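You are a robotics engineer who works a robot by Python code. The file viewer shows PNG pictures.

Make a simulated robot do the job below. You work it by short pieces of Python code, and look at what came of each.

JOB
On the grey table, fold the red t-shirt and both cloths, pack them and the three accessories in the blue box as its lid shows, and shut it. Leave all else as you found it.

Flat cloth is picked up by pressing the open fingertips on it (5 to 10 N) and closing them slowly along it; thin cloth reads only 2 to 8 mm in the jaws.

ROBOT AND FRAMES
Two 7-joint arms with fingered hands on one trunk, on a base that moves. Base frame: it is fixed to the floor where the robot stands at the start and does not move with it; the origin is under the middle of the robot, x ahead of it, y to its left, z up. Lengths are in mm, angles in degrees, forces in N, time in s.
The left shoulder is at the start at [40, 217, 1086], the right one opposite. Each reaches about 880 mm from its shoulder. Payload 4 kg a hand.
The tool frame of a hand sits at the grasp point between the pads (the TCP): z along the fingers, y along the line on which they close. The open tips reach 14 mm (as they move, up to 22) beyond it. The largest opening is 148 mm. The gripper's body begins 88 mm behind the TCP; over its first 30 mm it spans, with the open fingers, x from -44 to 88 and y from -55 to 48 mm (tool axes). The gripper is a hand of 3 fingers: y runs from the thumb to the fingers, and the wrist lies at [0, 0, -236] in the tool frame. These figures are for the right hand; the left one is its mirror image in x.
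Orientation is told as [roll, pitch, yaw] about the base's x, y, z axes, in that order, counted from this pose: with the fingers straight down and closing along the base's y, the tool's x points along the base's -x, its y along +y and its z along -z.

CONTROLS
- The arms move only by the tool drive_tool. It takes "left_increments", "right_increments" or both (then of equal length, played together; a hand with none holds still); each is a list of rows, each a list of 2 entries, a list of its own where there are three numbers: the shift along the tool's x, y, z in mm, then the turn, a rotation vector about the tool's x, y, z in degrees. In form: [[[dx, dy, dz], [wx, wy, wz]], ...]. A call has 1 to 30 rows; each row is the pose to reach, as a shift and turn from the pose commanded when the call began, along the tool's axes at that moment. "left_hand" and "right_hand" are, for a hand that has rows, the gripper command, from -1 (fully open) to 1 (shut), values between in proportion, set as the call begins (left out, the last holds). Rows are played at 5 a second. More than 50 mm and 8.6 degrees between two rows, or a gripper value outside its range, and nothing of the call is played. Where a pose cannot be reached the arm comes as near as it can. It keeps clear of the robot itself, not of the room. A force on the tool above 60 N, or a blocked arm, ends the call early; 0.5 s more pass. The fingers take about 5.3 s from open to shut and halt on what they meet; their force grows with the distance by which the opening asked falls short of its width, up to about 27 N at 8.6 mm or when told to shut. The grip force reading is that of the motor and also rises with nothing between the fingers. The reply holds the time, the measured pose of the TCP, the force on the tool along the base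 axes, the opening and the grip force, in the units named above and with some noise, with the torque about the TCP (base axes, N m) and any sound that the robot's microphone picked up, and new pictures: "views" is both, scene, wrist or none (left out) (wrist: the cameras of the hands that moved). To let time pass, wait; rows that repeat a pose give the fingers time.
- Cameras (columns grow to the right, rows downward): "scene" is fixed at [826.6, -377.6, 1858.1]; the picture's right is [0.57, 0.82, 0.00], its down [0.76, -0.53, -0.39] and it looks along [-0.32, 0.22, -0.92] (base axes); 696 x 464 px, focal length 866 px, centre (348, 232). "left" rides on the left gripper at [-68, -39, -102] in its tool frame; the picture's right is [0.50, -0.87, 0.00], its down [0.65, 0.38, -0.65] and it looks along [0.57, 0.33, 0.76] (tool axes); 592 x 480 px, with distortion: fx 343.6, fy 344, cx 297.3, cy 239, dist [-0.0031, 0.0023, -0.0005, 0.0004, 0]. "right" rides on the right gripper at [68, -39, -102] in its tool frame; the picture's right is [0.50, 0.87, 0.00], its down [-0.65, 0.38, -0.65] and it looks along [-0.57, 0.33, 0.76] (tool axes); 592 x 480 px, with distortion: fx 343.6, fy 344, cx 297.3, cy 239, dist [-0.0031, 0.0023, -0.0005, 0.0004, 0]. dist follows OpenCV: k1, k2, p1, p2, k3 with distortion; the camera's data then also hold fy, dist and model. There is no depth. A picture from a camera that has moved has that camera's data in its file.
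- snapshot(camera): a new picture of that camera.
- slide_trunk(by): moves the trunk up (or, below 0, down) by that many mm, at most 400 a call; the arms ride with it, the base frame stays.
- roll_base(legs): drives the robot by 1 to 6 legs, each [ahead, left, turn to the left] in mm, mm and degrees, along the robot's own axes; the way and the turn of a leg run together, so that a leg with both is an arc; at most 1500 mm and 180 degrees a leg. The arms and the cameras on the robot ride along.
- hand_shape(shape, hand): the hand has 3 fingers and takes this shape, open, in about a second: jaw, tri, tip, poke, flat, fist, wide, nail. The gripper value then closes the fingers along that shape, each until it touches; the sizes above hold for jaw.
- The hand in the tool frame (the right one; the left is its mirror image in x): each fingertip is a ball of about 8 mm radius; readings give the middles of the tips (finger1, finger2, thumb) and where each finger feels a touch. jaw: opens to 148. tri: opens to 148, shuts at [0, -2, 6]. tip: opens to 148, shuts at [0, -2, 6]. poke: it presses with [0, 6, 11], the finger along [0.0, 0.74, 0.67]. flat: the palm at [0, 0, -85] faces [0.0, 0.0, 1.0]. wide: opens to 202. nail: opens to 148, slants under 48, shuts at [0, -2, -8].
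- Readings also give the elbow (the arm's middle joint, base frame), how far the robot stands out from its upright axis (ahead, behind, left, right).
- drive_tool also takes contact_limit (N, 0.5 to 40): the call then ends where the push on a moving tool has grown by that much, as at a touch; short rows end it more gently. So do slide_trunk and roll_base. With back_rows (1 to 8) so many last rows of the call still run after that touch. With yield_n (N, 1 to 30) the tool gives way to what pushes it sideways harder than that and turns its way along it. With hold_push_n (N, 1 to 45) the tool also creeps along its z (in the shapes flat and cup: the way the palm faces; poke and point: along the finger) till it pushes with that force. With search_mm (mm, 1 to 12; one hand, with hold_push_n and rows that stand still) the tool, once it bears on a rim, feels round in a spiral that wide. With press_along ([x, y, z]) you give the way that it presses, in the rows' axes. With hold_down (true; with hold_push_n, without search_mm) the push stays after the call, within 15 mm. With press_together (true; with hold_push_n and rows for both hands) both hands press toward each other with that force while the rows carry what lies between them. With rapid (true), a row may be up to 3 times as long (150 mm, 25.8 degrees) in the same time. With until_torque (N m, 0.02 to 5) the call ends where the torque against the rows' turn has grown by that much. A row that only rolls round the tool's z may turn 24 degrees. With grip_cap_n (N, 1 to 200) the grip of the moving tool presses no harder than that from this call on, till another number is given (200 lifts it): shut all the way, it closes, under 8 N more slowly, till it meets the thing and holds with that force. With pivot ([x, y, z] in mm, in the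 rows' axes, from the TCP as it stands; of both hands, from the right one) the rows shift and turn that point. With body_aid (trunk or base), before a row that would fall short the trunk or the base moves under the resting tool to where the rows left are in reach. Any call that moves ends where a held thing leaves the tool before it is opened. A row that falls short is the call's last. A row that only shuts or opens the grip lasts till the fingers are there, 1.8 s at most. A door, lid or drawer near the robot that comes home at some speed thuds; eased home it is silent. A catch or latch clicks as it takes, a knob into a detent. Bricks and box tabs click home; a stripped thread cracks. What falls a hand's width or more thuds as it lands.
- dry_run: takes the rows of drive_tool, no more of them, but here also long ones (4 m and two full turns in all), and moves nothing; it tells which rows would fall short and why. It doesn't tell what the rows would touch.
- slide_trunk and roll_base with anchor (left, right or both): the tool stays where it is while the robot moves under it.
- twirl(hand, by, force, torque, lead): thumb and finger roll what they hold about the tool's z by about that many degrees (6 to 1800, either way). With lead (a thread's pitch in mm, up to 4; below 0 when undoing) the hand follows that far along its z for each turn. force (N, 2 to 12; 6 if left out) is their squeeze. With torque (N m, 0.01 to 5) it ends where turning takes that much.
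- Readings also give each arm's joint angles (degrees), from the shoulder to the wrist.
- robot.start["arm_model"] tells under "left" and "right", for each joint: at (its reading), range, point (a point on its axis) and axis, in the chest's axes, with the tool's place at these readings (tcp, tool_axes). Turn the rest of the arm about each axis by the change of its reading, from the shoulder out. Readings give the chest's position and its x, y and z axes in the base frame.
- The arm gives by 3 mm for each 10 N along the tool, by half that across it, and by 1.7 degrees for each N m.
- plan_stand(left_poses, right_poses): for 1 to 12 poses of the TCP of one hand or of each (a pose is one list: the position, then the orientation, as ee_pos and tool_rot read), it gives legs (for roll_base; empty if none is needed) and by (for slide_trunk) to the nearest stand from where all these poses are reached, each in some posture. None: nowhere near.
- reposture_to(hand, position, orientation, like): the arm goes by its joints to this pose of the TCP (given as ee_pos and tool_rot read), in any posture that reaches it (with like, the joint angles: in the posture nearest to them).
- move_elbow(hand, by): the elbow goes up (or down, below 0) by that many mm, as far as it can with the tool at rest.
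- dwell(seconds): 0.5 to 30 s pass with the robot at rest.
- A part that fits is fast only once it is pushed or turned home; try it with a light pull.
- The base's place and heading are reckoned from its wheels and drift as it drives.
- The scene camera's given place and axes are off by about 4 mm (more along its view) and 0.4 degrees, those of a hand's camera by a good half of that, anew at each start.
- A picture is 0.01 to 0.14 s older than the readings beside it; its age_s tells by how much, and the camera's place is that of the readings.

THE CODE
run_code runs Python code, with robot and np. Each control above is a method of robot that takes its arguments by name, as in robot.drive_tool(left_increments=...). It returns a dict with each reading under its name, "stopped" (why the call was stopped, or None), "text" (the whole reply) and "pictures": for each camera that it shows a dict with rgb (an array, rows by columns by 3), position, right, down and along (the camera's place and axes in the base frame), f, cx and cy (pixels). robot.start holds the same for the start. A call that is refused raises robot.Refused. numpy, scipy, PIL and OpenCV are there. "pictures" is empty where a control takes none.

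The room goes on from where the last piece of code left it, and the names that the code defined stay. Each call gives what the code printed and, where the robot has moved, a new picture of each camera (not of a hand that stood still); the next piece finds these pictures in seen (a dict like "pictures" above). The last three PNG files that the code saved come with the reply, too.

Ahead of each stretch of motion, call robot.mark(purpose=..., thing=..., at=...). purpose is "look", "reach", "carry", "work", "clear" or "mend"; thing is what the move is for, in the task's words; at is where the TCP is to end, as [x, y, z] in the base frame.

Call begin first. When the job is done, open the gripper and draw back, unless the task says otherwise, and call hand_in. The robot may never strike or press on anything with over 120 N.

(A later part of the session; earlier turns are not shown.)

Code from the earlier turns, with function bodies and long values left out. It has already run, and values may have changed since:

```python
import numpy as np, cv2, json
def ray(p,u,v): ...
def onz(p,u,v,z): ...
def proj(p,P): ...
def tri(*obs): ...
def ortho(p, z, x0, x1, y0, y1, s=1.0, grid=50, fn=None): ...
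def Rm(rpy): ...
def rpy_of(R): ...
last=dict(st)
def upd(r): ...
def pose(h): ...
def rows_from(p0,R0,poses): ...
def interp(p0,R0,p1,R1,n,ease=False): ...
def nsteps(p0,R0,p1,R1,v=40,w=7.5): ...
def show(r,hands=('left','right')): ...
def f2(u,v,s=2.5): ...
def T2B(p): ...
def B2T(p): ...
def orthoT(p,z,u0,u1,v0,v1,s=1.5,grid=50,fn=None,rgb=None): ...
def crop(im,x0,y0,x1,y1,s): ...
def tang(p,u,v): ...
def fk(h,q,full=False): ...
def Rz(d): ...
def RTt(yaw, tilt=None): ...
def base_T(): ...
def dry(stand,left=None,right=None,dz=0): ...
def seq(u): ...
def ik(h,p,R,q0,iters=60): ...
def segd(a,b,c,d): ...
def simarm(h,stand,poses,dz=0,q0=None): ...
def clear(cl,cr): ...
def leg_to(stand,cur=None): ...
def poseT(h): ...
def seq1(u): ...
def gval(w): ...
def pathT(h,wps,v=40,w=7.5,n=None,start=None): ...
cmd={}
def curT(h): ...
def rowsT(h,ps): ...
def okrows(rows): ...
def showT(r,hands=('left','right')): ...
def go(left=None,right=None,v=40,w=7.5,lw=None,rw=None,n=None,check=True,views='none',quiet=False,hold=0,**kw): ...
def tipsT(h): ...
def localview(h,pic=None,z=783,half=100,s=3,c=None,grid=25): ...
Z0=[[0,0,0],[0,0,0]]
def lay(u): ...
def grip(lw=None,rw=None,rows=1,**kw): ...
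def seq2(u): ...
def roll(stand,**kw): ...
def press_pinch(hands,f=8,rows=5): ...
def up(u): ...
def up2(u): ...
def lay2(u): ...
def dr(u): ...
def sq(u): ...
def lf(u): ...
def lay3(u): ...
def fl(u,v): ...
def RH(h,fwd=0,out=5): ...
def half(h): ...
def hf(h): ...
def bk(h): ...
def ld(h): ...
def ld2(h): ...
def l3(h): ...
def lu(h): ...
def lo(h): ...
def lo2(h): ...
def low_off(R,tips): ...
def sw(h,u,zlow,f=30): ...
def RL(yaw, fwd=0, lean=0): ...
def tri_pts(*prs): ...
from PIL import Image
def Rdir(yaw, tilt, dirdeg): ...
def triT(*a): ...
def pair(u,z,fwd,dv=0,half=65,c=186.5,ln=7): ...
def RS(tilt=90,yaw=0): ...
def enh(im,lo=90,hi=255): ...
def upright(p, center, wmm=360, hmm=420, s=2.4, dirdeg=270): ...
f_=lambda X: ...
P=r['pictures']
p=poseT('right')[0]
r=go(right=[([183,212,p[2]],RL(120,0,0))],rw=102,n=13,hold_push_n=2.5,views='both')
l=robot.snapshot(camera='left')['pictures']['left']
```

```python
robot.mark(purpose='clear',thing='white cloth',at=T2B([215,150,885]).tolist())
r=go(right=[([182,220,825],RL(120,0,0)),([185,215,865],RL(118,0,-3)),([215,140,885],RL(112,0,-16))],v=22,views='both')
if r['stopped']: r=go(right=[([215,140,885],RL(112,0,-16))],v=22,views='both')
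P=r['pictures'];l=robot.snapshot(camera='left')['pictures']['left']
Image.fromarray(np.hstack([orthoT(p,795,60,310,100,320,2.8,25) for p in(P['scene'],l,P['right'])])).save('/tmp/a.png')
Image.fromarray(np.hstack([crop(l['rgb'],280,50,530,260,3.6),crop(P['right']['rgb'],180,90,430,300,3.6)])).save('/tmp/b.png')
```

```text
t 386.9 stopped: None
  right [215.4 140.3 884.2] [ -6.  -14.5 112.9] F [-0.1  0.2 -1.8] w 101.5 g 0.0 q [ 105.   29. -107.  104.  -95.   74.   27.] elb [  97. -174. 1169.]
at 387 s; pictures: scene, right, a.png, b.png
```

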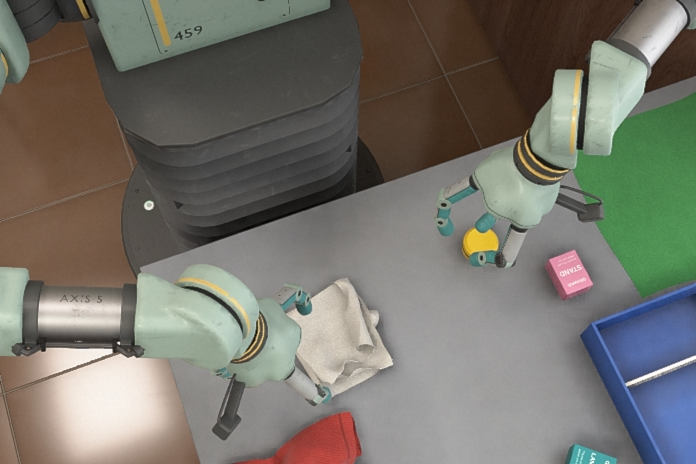

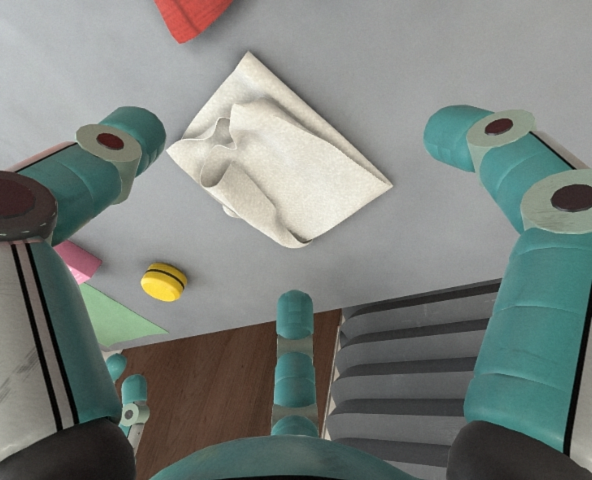

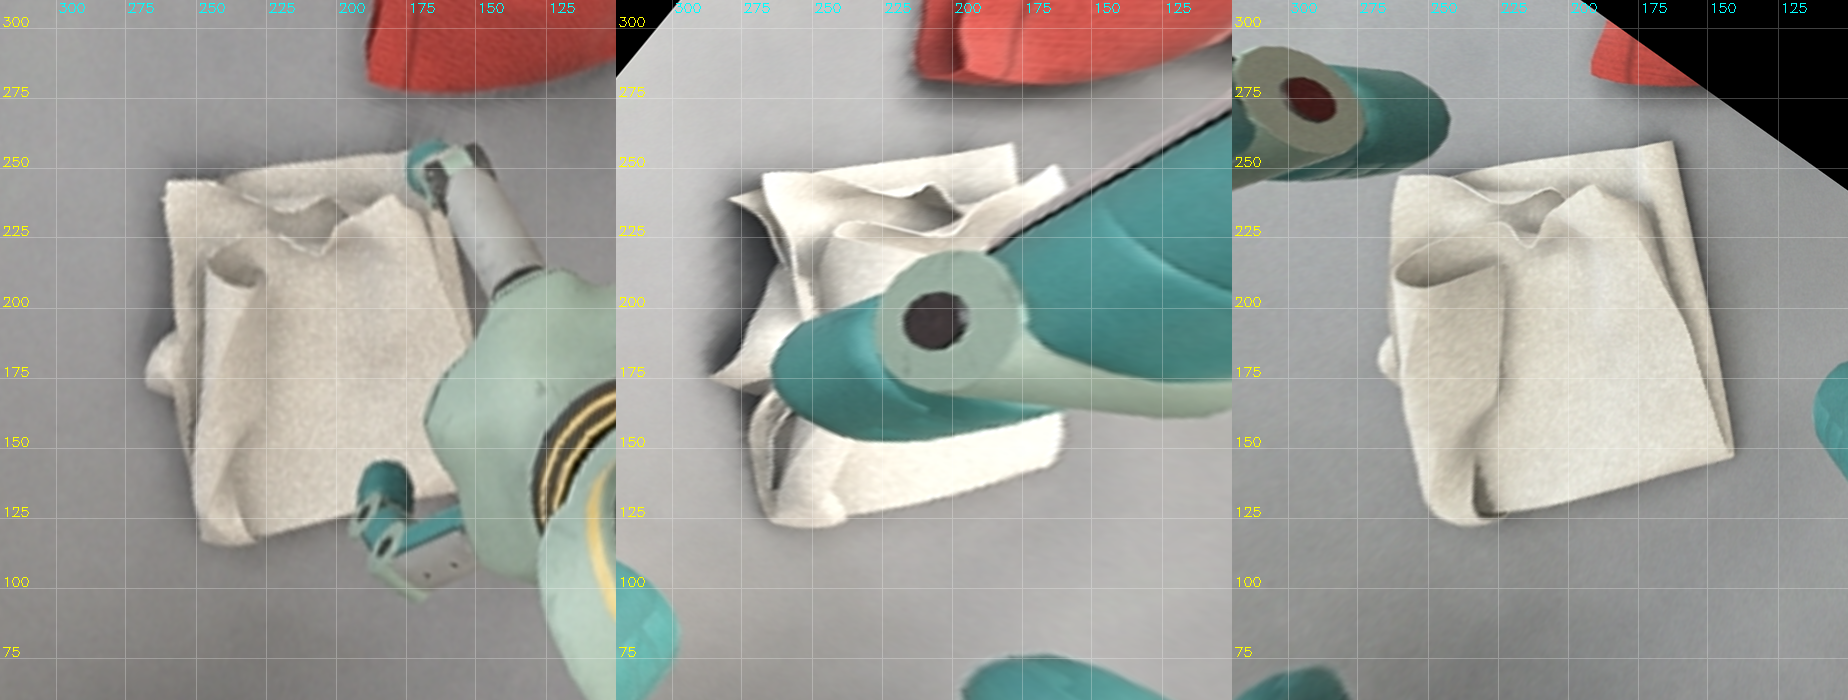

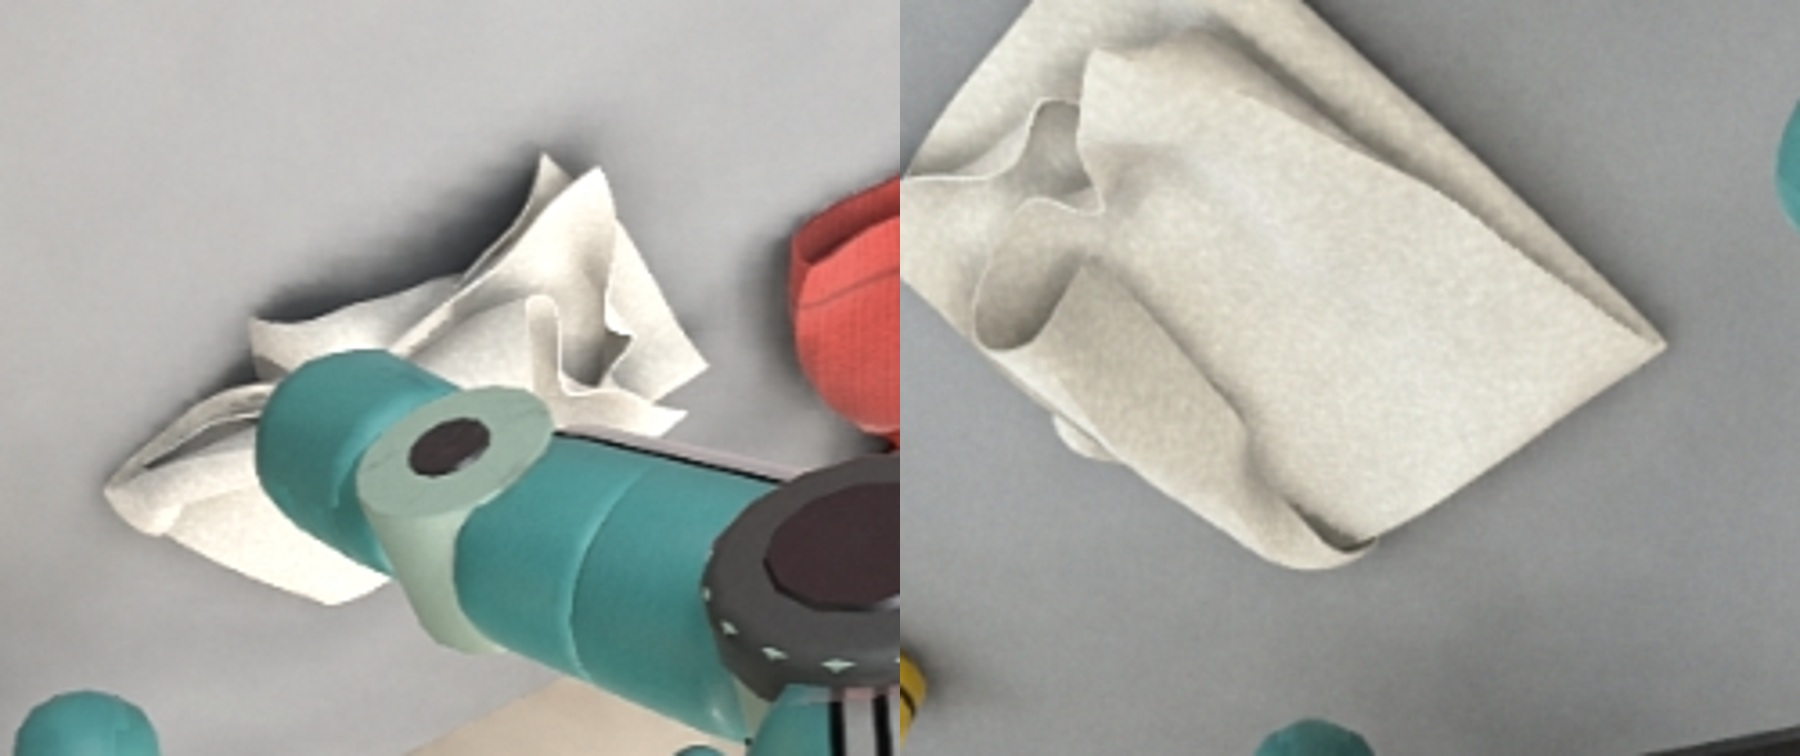

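```python
print(triT((P['right'],234,104),(l,470,164)))
r0=P['right']
Rg=Rdir(131,30,341); G=np.array([240,184,810.]); pre=G-Rg[:,2]*42
print(dry(None,right=[(pre,Rg),(G,Rg)]))
robot.mark(purpose='mend',thing='white cloth (turned-back hem)',at=T2B(G).tolist())
r=go(right=[(pre,Rg)],rw=34,v=16,w=5,n=12,views='both')
P=r['pictures']
Image.fromarray(np.hstack([orthoT(p,800,120,300,120,290,4,20) for p in(r0,P['right'])])).save('/tmp/a.png')
Image.fromarray(enh(crop(P['right']['rgb'],180,0,440,260,3.6),60,245)).save('/tmp/b.png')
```

```text
(array([246.9, 183. , 806.4]), [1.1, 1.1])
every row is in reach
t 389.8 stopped: None
  right [260.9 178.6 844.9] [ 16.3 -25.1 127.5] F [-0.1 -0.5  0.1] w 33.2 g 0.0 q [  95.    3. -116.   46.  -80.  112.  -41.] elb [ 139.  -11. 1112.]
at 390 s; pictures: scene, right, a.png, b.png
```

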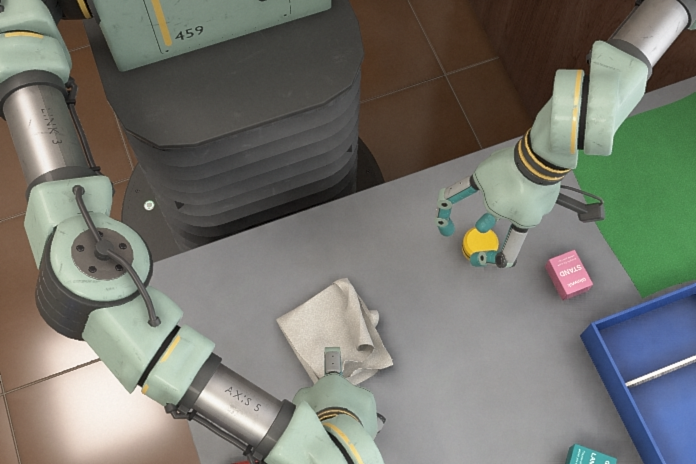

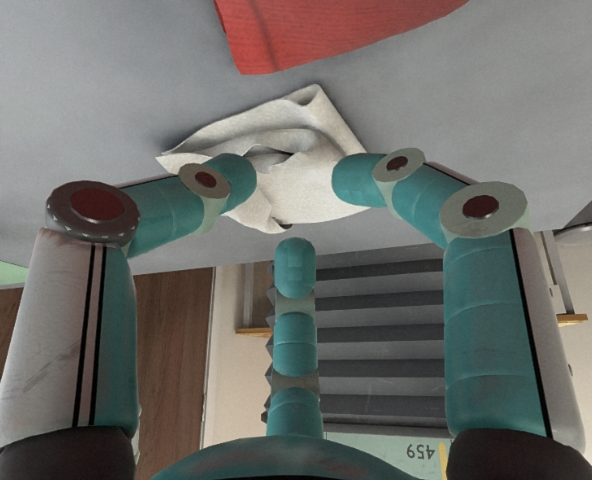

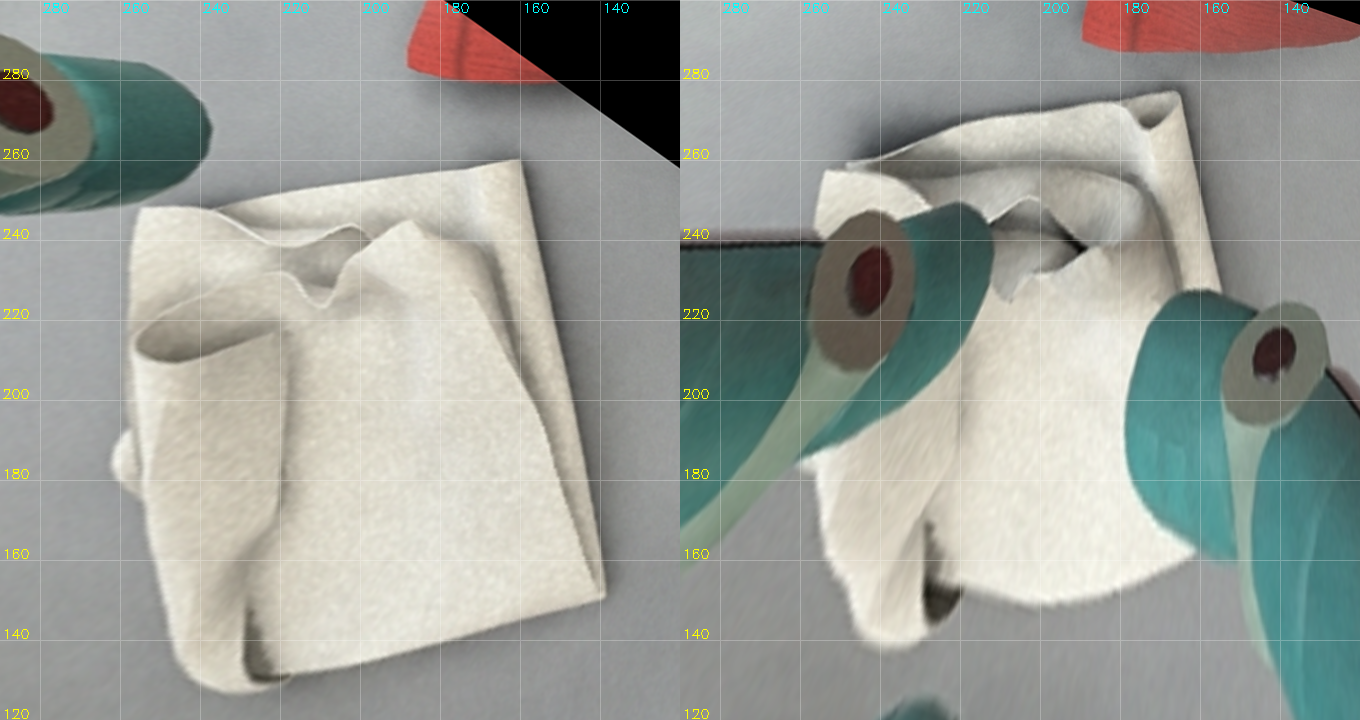

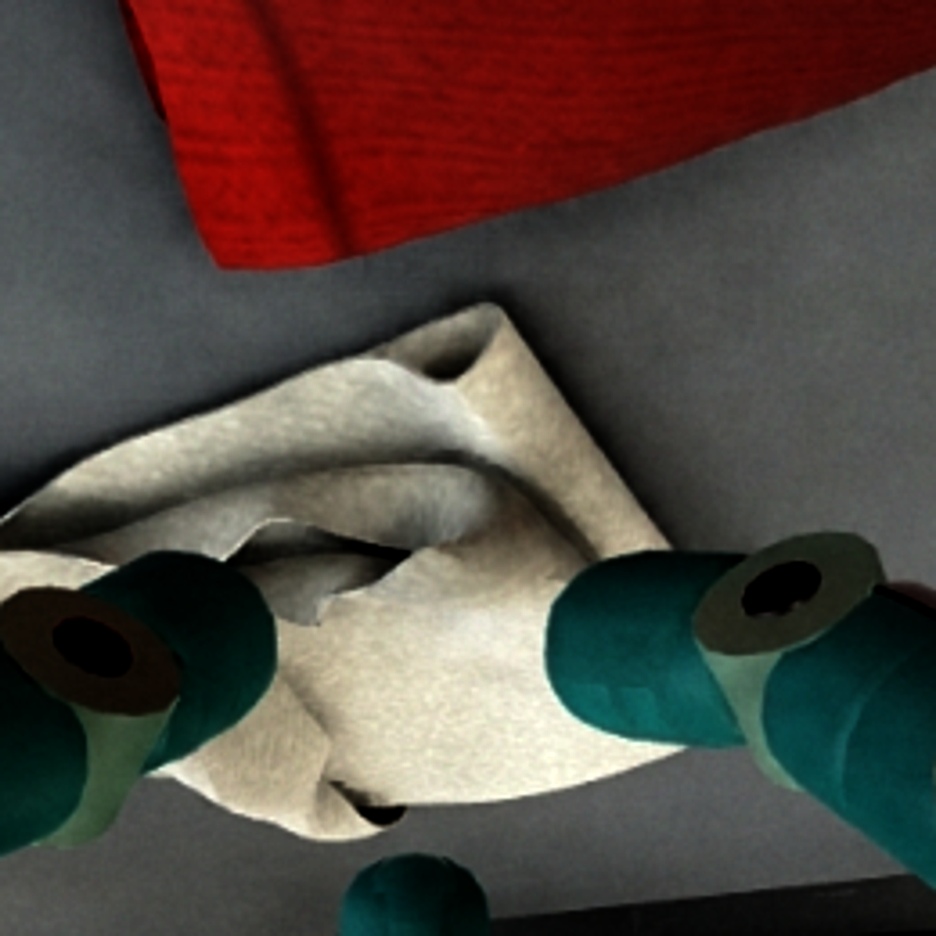

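```python
G=np.array([238,187,809.])
r=go(right=[(G+[12,-4,8],Rg),(G,Rg)],v=12,quiet=True)
print(tipsT('right'))
r=grip(rw=0,rows=2)
print(last['right_fingertips'])
r=go(right=[([225,187,850],Rdir(128,22,341)),([190,185,905],Rdir(124,8,341))],v=20,views='both')
P=r['pictures'];l=robot.snapshot(camera='left')['pictures']['left']
Image.fromarray(l['rgb']).save('/tmp/b.png')
```

```text
[array([239.8, 165.1, 797. ]), array([216.5, 194.6, 814.4]), array([253.5, 205.1, 796.3])]
t 393.9 stopped: None
  right [239.5 187.2 807.9] [ 16.2 -25.  127.5] F [ 0.3 -0.3 -0.6] w 0.0 g 27.1 q [  92.    5. -114.   54.  -81.  104.  -32.] elb [ 140.  -24. 1093.]
[[6.4, 8.2, 7.0], [-9.4, 4.8, 7.9], [0.6, -3.9, 6.6]]
t 396.0 stopped: None
  right [191.1 185.5 903.3] [  5.1  -6.2 123.7] F [ 0.6  0.  -1.9] w 0.0 g 26.8 q [ 110.   14. -110.   94.  -89.   88.   12.] elb [ 117.  -77. 1207.]
at 396 s; pictures: scene, right, b.png
```

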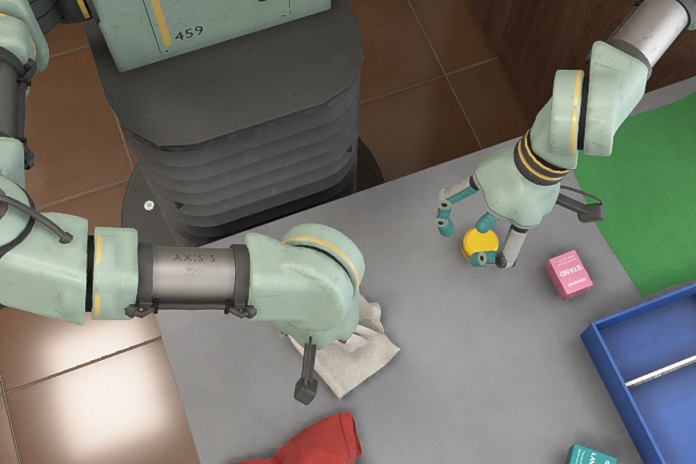

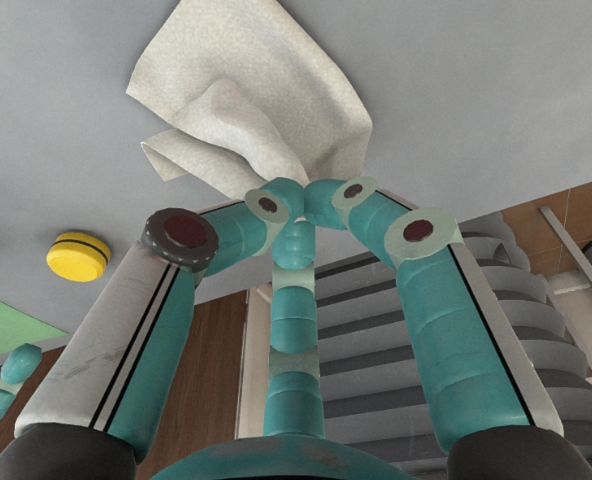

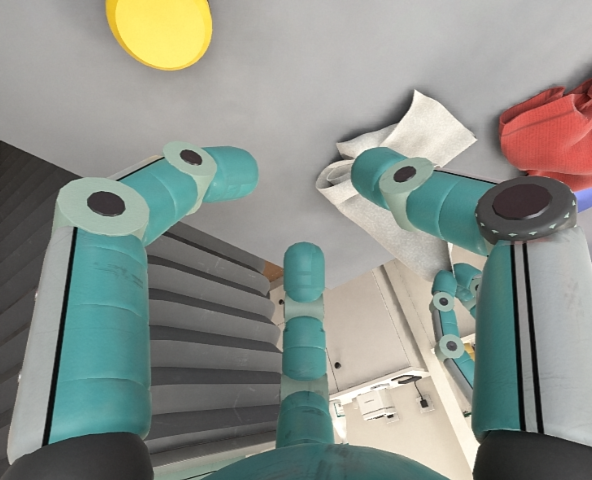

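```python
robot.mark(purpose='mend',thing='white cloth (hang the strip)',at=T2B([70,175,1055]).tolist())
r=go(right=[([160,182,980],Rdir(122,0,341)),([110,178,1050],Rdir(120,0,341)),([70,175,1055],Rdir(118,0,341))],left=[([140,400,925],RL(110,2,36))],v=24,hold=2,views='both')
P=r['pictures']
im=upright(P['left'],[90,200,920],300,330,2.8)
Image.fromarray(np.hstack([im,enh(im,90)])).save('/tmp/a.png')
```

```text
t 398.7 stopped: None
  left [139.7 400.1 922.8] [ 11.9  34.4 112.8] F [-0.3 -1.9 -2.3] w 39.2 g 0.1 q [ 106.   67. -105.  121.  -80.   68.   45.] elb [ -63.  739. 1130.]
  right [  70.7  176.6 1053.9] [  0.3   0.3 118.1] F [ 0.6  0.1 -1.9] w 0.0 g 27.7 q [130.  18. -98. 115. -82.  96.  34.] elb [  48. -101. 1322.]
at 399 s; pictures: scene, right, left, a.png
```

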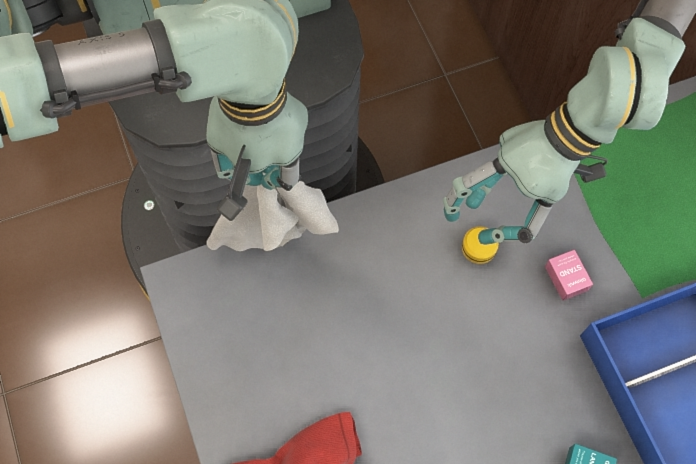

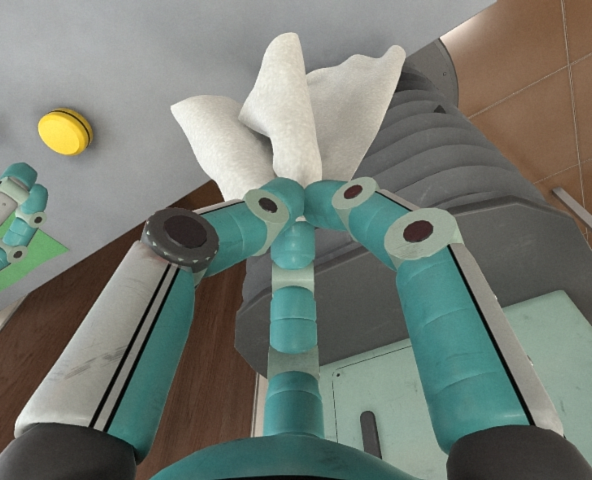

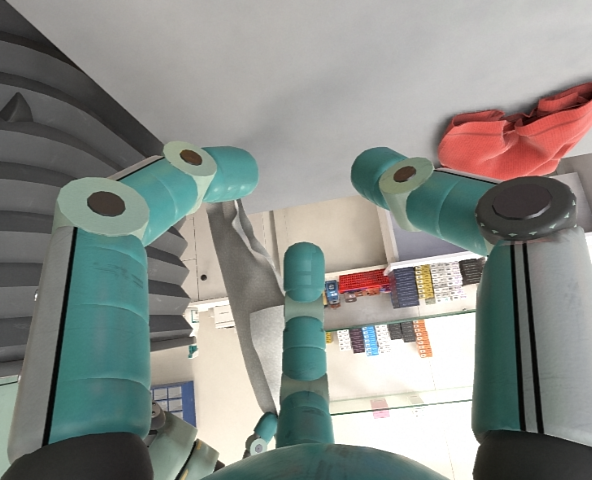

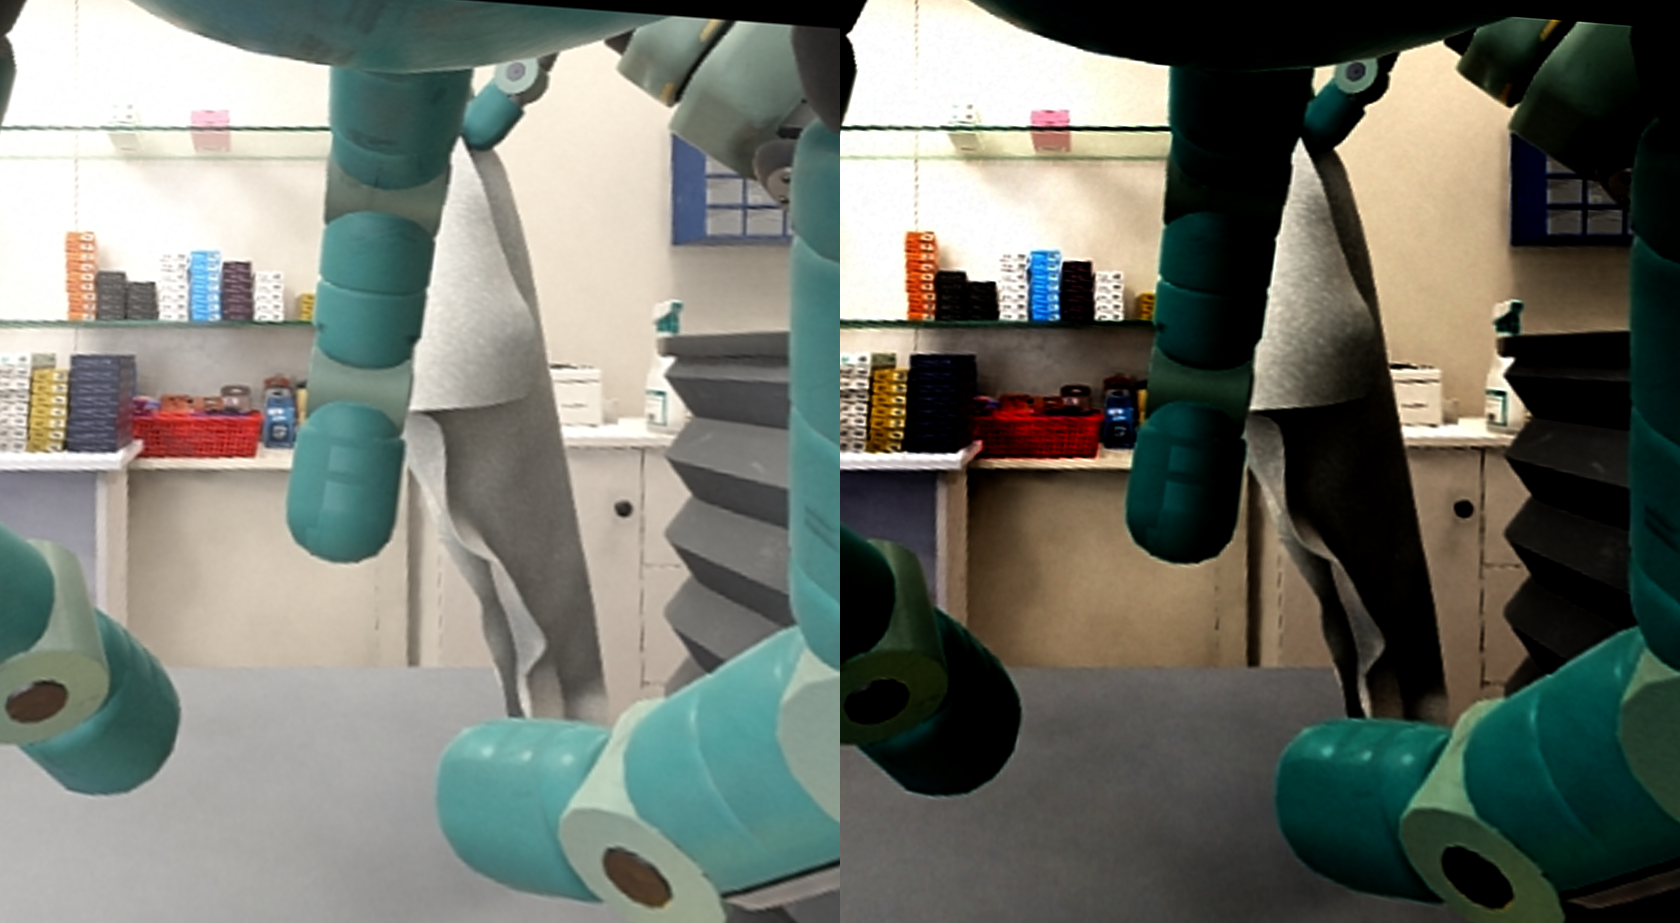

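```python
robot.mark(purpose='mend',thing='white cloth (lay the strip out)',at=T2B([250,125,806]).tolist())
Rs=[([72,190,1015],Rdir(118,2,341)),([110,180,955],Rdir(120,8,341)),([165,162,885],Rdir(124,18,338)),([220,140,830],Rdir(128,27,335)),([252,122,808],Rdir(131,30,330))]
r=go(right=Rs,left=[([150,385,915],RL(85,2,22))],v=22,views='both')
P=r['pictures']
Image.fromarray(np.hstack([orthoT(p,788,-10,300,60,320,2.8,25) for p in(P['scene'],P['left'])])).save('/tmp/a.png')
```

```text
t 402.9 stopped: None
  left [149.8 385.  912.6] [-4.1 21.8 83.7] F [-0.1 -1.8 -1.8] w 39.2 g 0.1 q [ 111.   57. -109.  122.  -92.   74.   34.] elb [ -16.  704. 1164.]
  right [252.8 122.3 807.4] [ 10.9 -28.  128.3] F [ 0.1  0.1 -0.9] w 0.0 g 27.1 q [  92.   16. -113.   60.  -79.  100.  -36.] elb [ 132.  -92. 1094.]
at 403 s; pictures: scene, right, left, a.png
```

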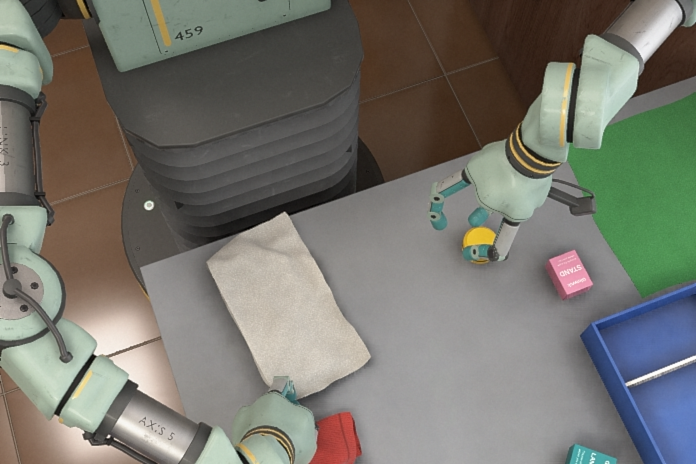

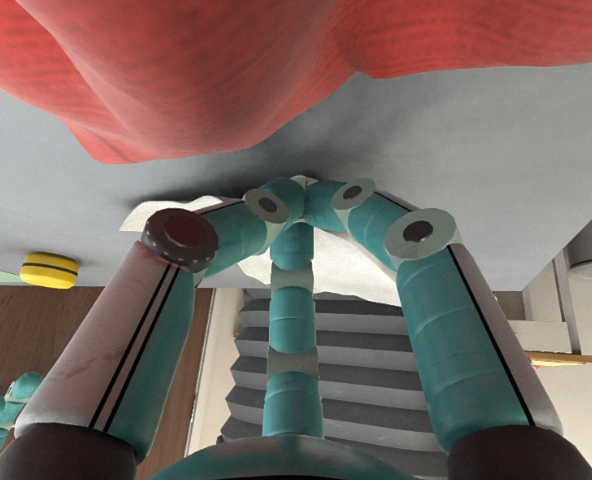

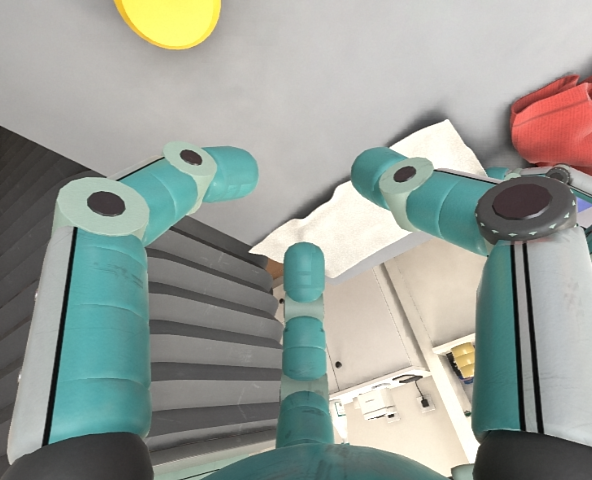

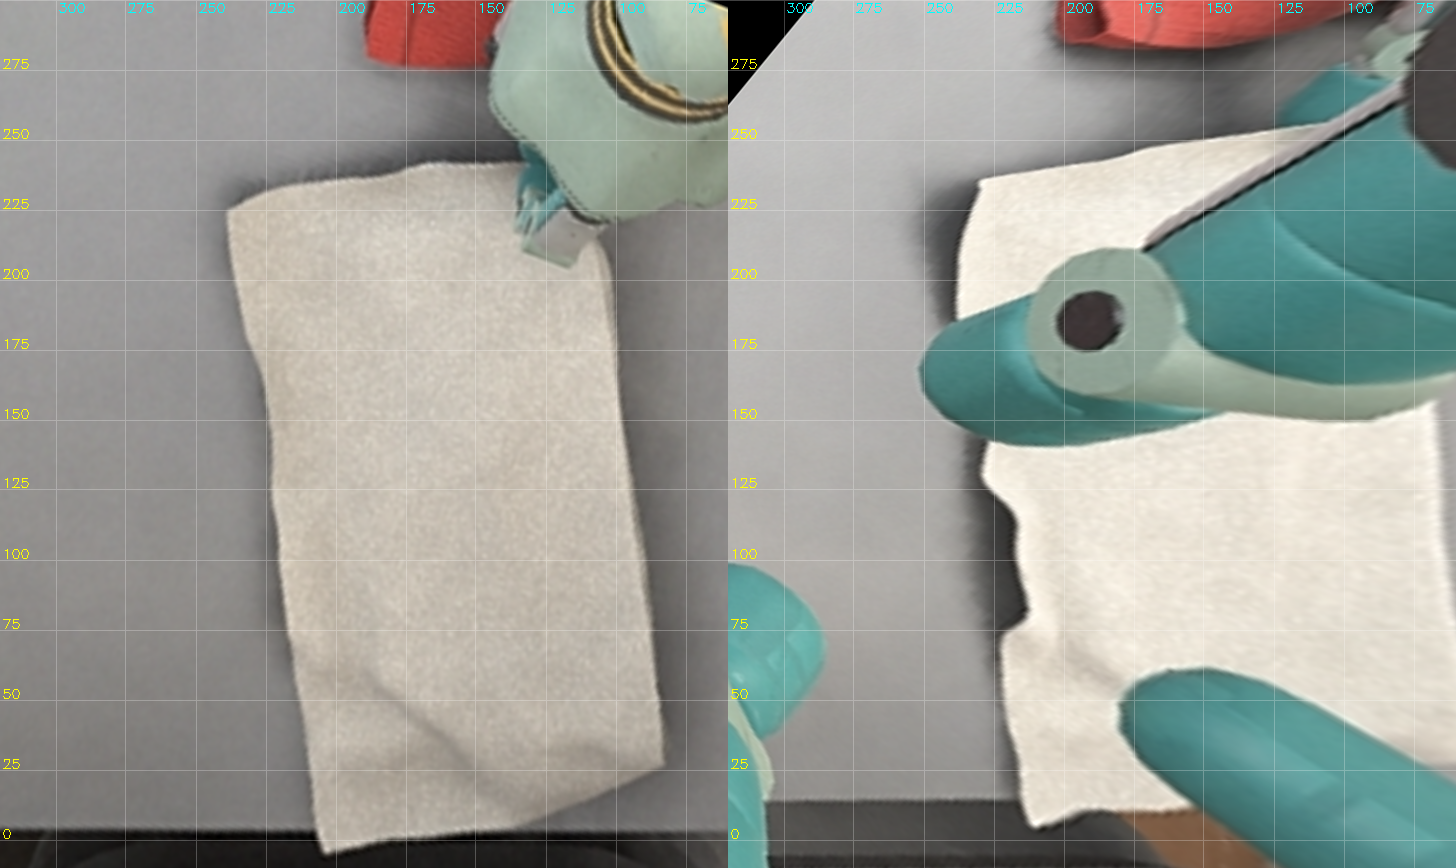

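```python
robot.mark(purpose='reach',thing='white cloth (far edge)',at=T2B([236,205,800]).tolist())
r=go(left=[([215,270,875],RL(58,0,12)),([240,207,838],RL(38,0,3))],lw=38,v=30,w=8,views='both')
P=r['pictures']
Image.fromarray(localview('left',P['left'],786,80,5)).save('/tmp/a.png')
Image.fromarray(enh(crop(P['left']['rgb'],100,20,500,320,2.8),60,255)).save('/tmp/b.png')
```

```text
t 406.2 stopped: None
  left [239.4 206.  835.9] [-2.4  1.8 37.7] F [ 0.5 -0.6 -0.9] w 37.8 g 0.1 q [ 104.   12. -114.   90.  -98.   78.   -2.] elb [ 129.  461. 1166.]
at 406 s; pictures: scene, left, a.png, b.png
```

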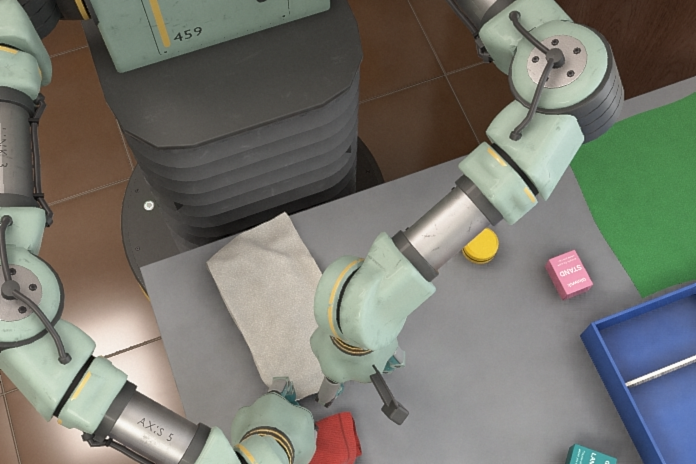

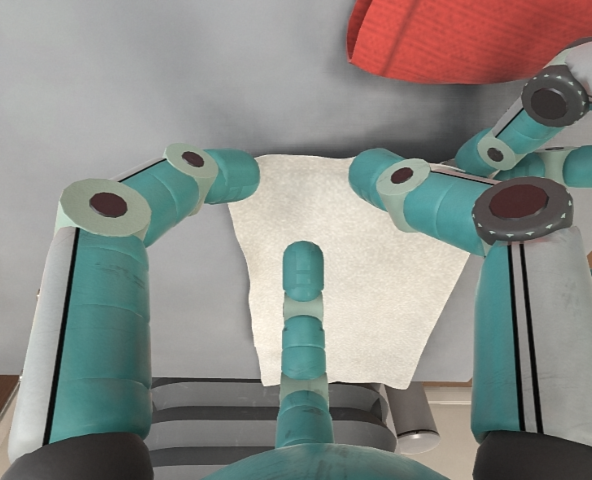

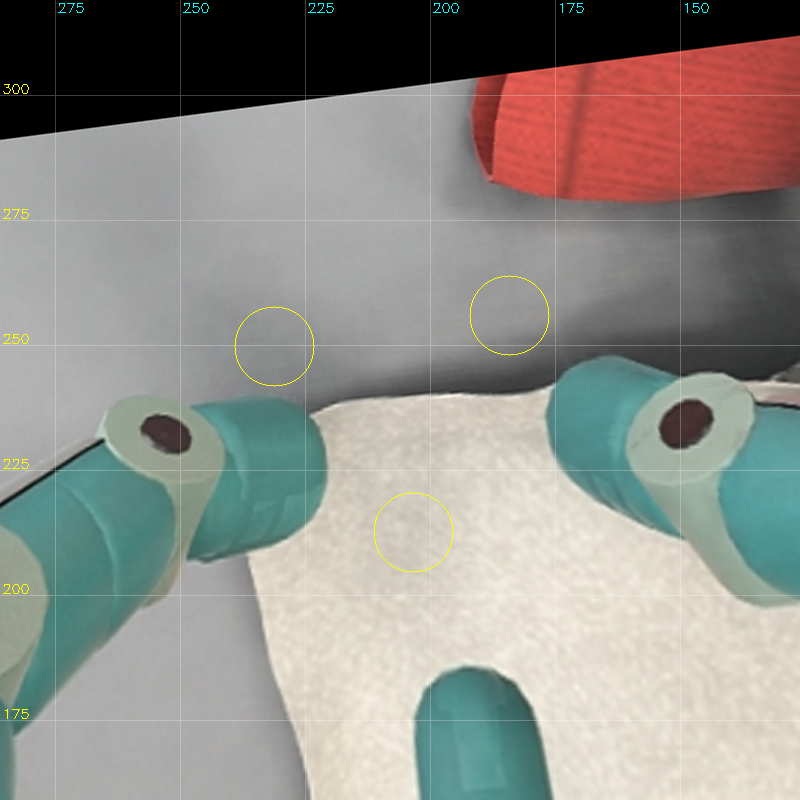

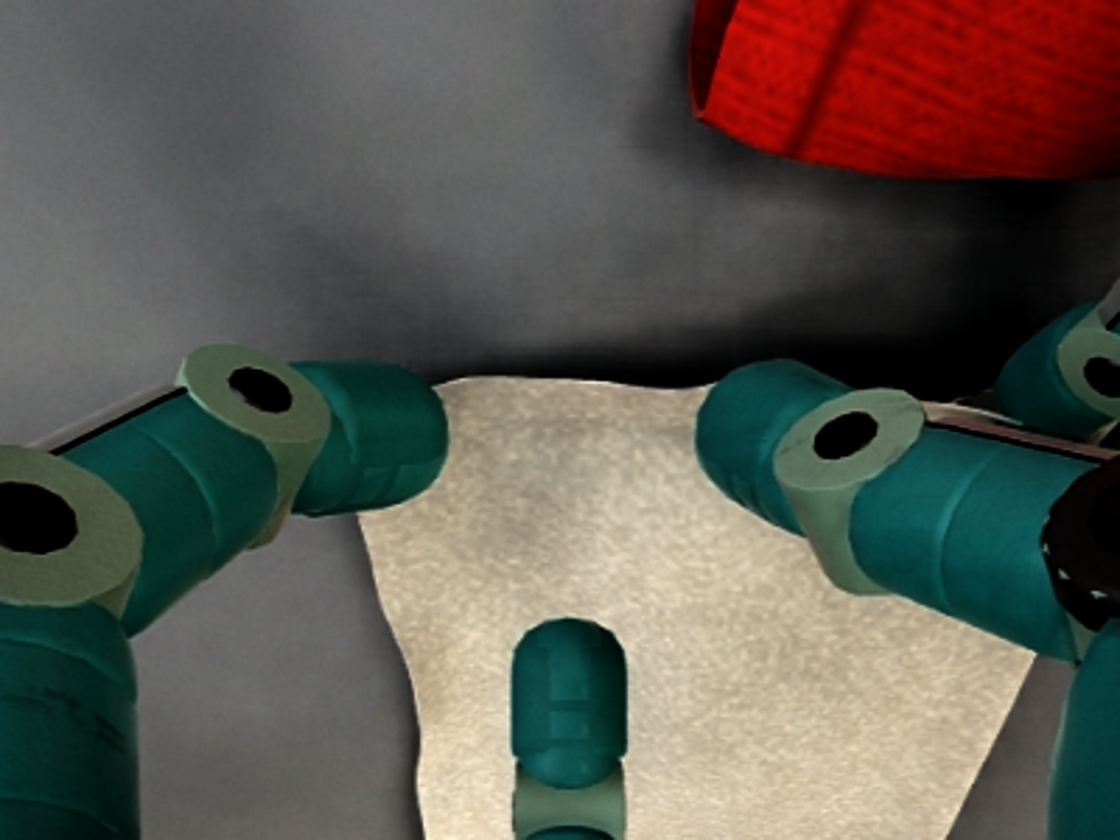

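```python
r=go(left=[([233,201,803],RL(38,0,2))],v=18,quiet=True)
r=press_pinch(['left'],f=6,rows=4)
robot.mark(purpose='work',thing='white cloth (fold in four)',at=T2B([190,195,872]).tolist())
Ls=[([228,202,828],RL(38,5,8)),([208,199,858],RL(38,18,12)),([188,196,872],RL(38,27,13))]
Rs=[([242,121,830],Rdir(129,24,305)),([218,117,860],Rdir(126,20,245)),([197,113,872],RL(124,24,-15))]
print(dry(None,left=f_(Ls),right=f_(Rs)))
r=go(left=Ls,right=Rs,v=20,w=6,views='both')
if r['stopped']: r=go(left=Ls[1:],right=Rs[1:],v=20,w=6,views='both')
P=r['pictures']
Image.fromarray(enh(crop(P['scene']['rgb'],180,190,420,420,4),40,230)).save('/tmp/a.png')
```

```text
t 408.4 stopped: None
  left [232.6 200.2 795.6] [-1.5  1.2 37.9] F [-0.2  1.5  6.7] w 38.1 g 0.0 q [ 100.   10. -116.   90. -100.   76.    2.] elb [ 134.  449. 1141.]
t 411.7 stopped: None
  left [233.7 200.1 795.9] [-1.7  1.1 37.8] F [1.7 0.2 4.5] w 0.0 g 26.8 q [ 100.   10. -116.   90. -101.   76.    2.] elb [ 134.  450. 1141.]
[[[-5.0, 4.3, 6.4], [4.7, 3.3, 5.0], [0.0, -4.9, 5.9]]]
every row is in reach
t 415.1 stopped: None
  left [186.5 195.6 870.1] [-26.7 -13.3  37.8] F [ 0.3  1.2 -0.4] w 1.4 g 3.1 q [ 109.   18. -115.  128. -140.   72.   45.] elb [ 114.  500. 1197.]
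  right [197.6 113.9 871. ] [-27.9   1.9 127. ] F [ 0.4 -0.3 -2.5] w 0.0 g 27.2 q [ 107.   35. -114.  130. -135.   68.   48.] elb [  77. -209. 1174.]
at 415 s; pictures: scene, right, left, a.png
```

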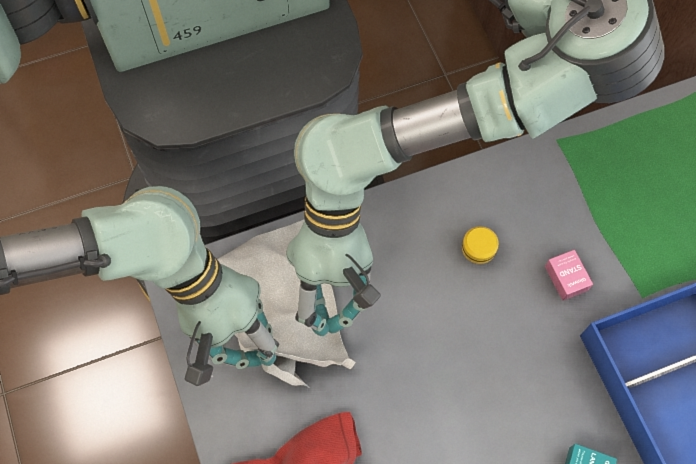

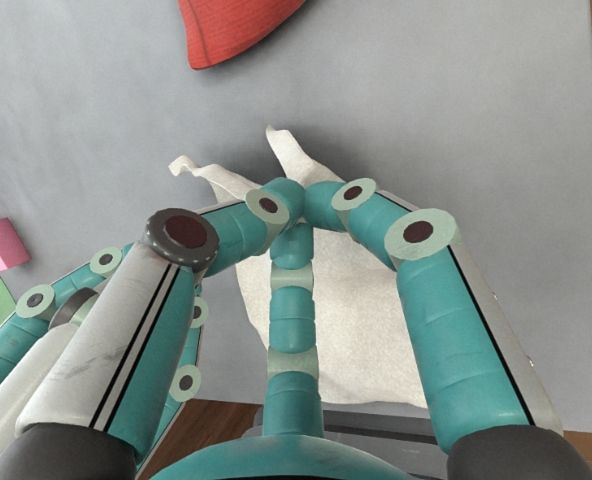

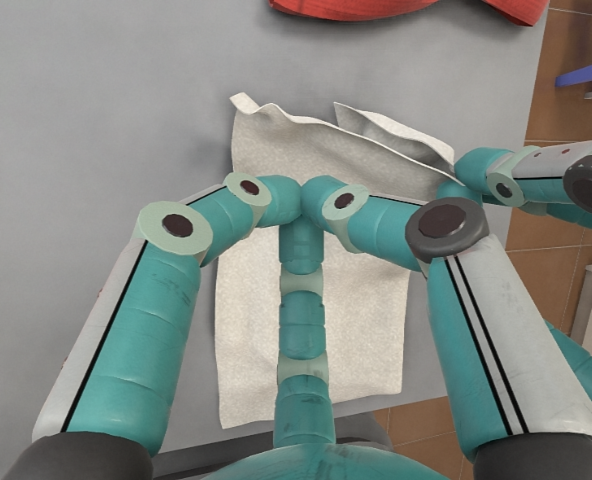

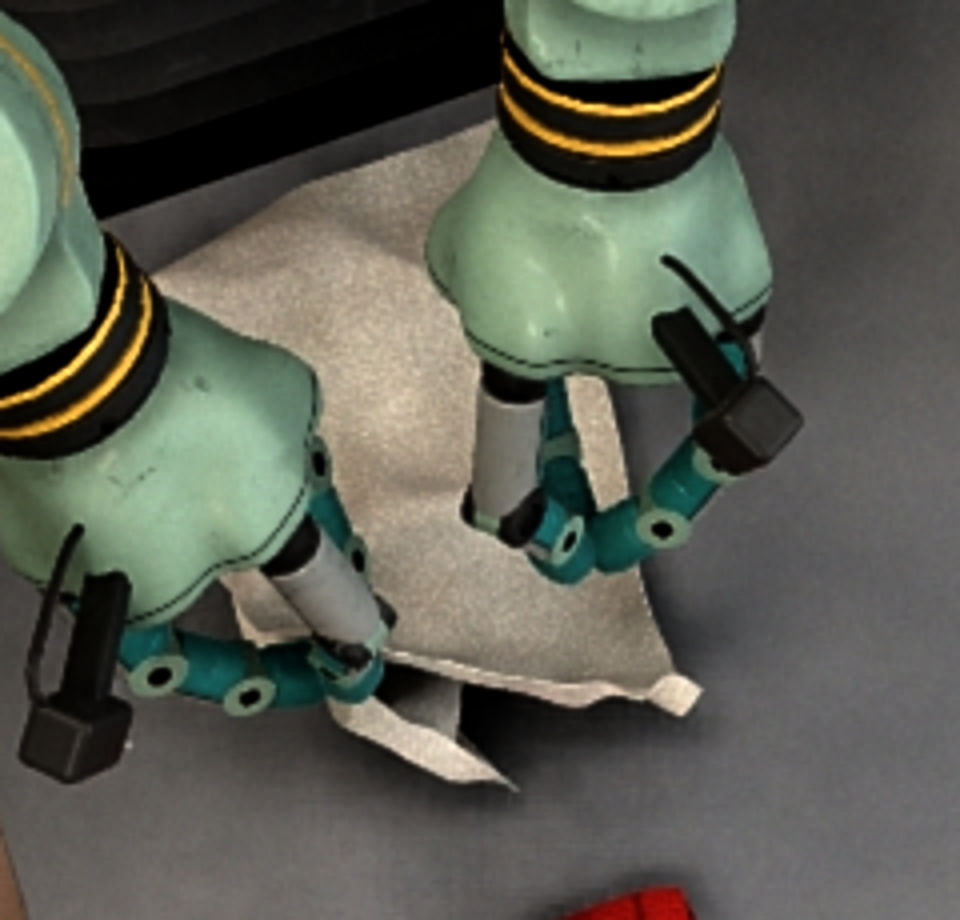

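```python
print('D',triT((P['left'],230,98),(P['right'],169,168)),triT((P['scene'],355.5,363),(P['left'],230,98)))
print('D2',triT((P['left'],243,93),(P['right'],183,155)),triT((P['scene'],351.5,369),(P['left'],243,93)))
print('E',triT((P['left'],334,102),(P['right'],268,125)),triT((P['scene'],309,388),(P['left'],334,102)))
print('edge',triT((P['left'],293,120),(P['right'],215,165)))
Image.fromarray(np.hstack([enh(crop(P['left']['rgb'],200,70,480,250,3.4),60,255),enh(crop(P['right']['rgb'],140,100,420,280,3.4),60,255)])).save('/tmp/a.png')
```

```text
D (array([232.6, 214.5, 820.6]), [0.7, 0.7]) (array([233.3, 214.6, 821. ]), [0.0, 0.0])
D2 (array([236.8, 207.6, 812.3]), [0.1, 0.1]) (array([236.8, 207.9, 813.8]), [0.1, 0.1])
E (array([237.3, 154.2, 794.9]), [0.1, 0.1]) (array([236.6, 152.9, 793.8]), [1.2, 1.2])
edge (array([225.2, 183.7, 816.8]), [0.0, 0.0])
at 415 s; pictures: a.png
```

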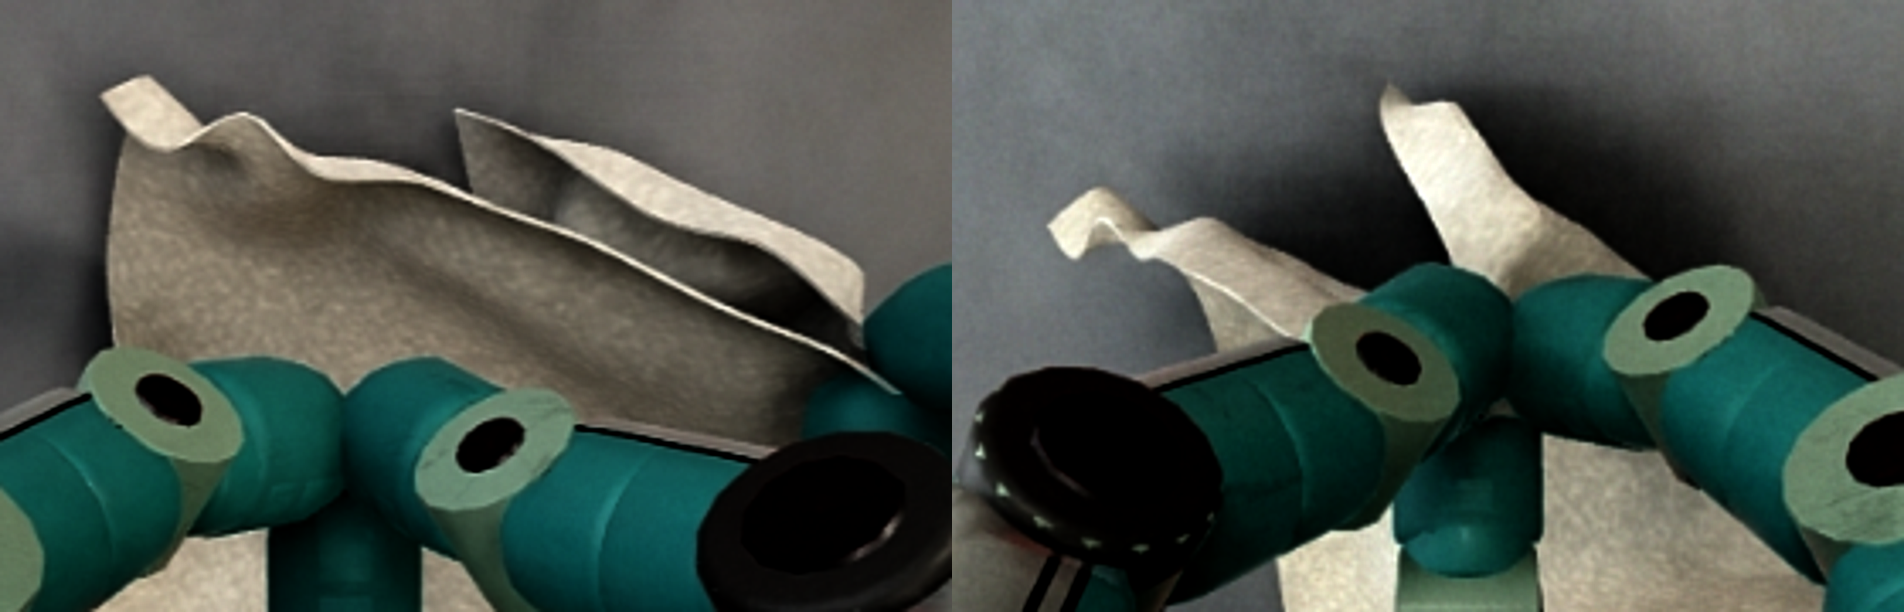

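```python
robot.mark(purpose='mend',thing='white cloth (far edge, new grip)',at=T2B([227,199,808]).tolist())
r=go(left=[([215,200,860],RL(22,10,8)),([227,199,838],RL(16,0,4)),([227,199,808],RL(16,0,4))],lw=36,v=16,w=6,views='wrist')
a1=r['pictures']['left']['rgb']
r=grip(lw=0,rows=2,views='wrist');print(last['left_fingertips'])
Image.fromarray(np.hstack([a1,r['pictures']['left']['rgb']])).save('/tmp/a.png')
```

```text
t 417.3 stopped: None
  left [225.3 198.4 806. ] [-3.8  1.4 16. ] F [-0.1 -0.5 -0.8] w 35.6 g 0.1 q [ 103.   10. -118.   92.  -96.   71.  -18.] elb [ 131.  454. 1159.]
t 419.7 stopped: None
  left [225.2 198.4 806.1] [-3.9  1.4 16. ] F [-0.2 -0.8 -0.7] w 0.0 g 27.4 q [ 103.   10. -118.   92.  -96.   71.  -18.] elb [ 131.  454. 1159.]
[[-6.6, 4.8, 6.9], [8.9, 6.9, 7.0], [-0.4, -3.2, 7.3]]
at 420 s; pictures: scene, left, a.png
```

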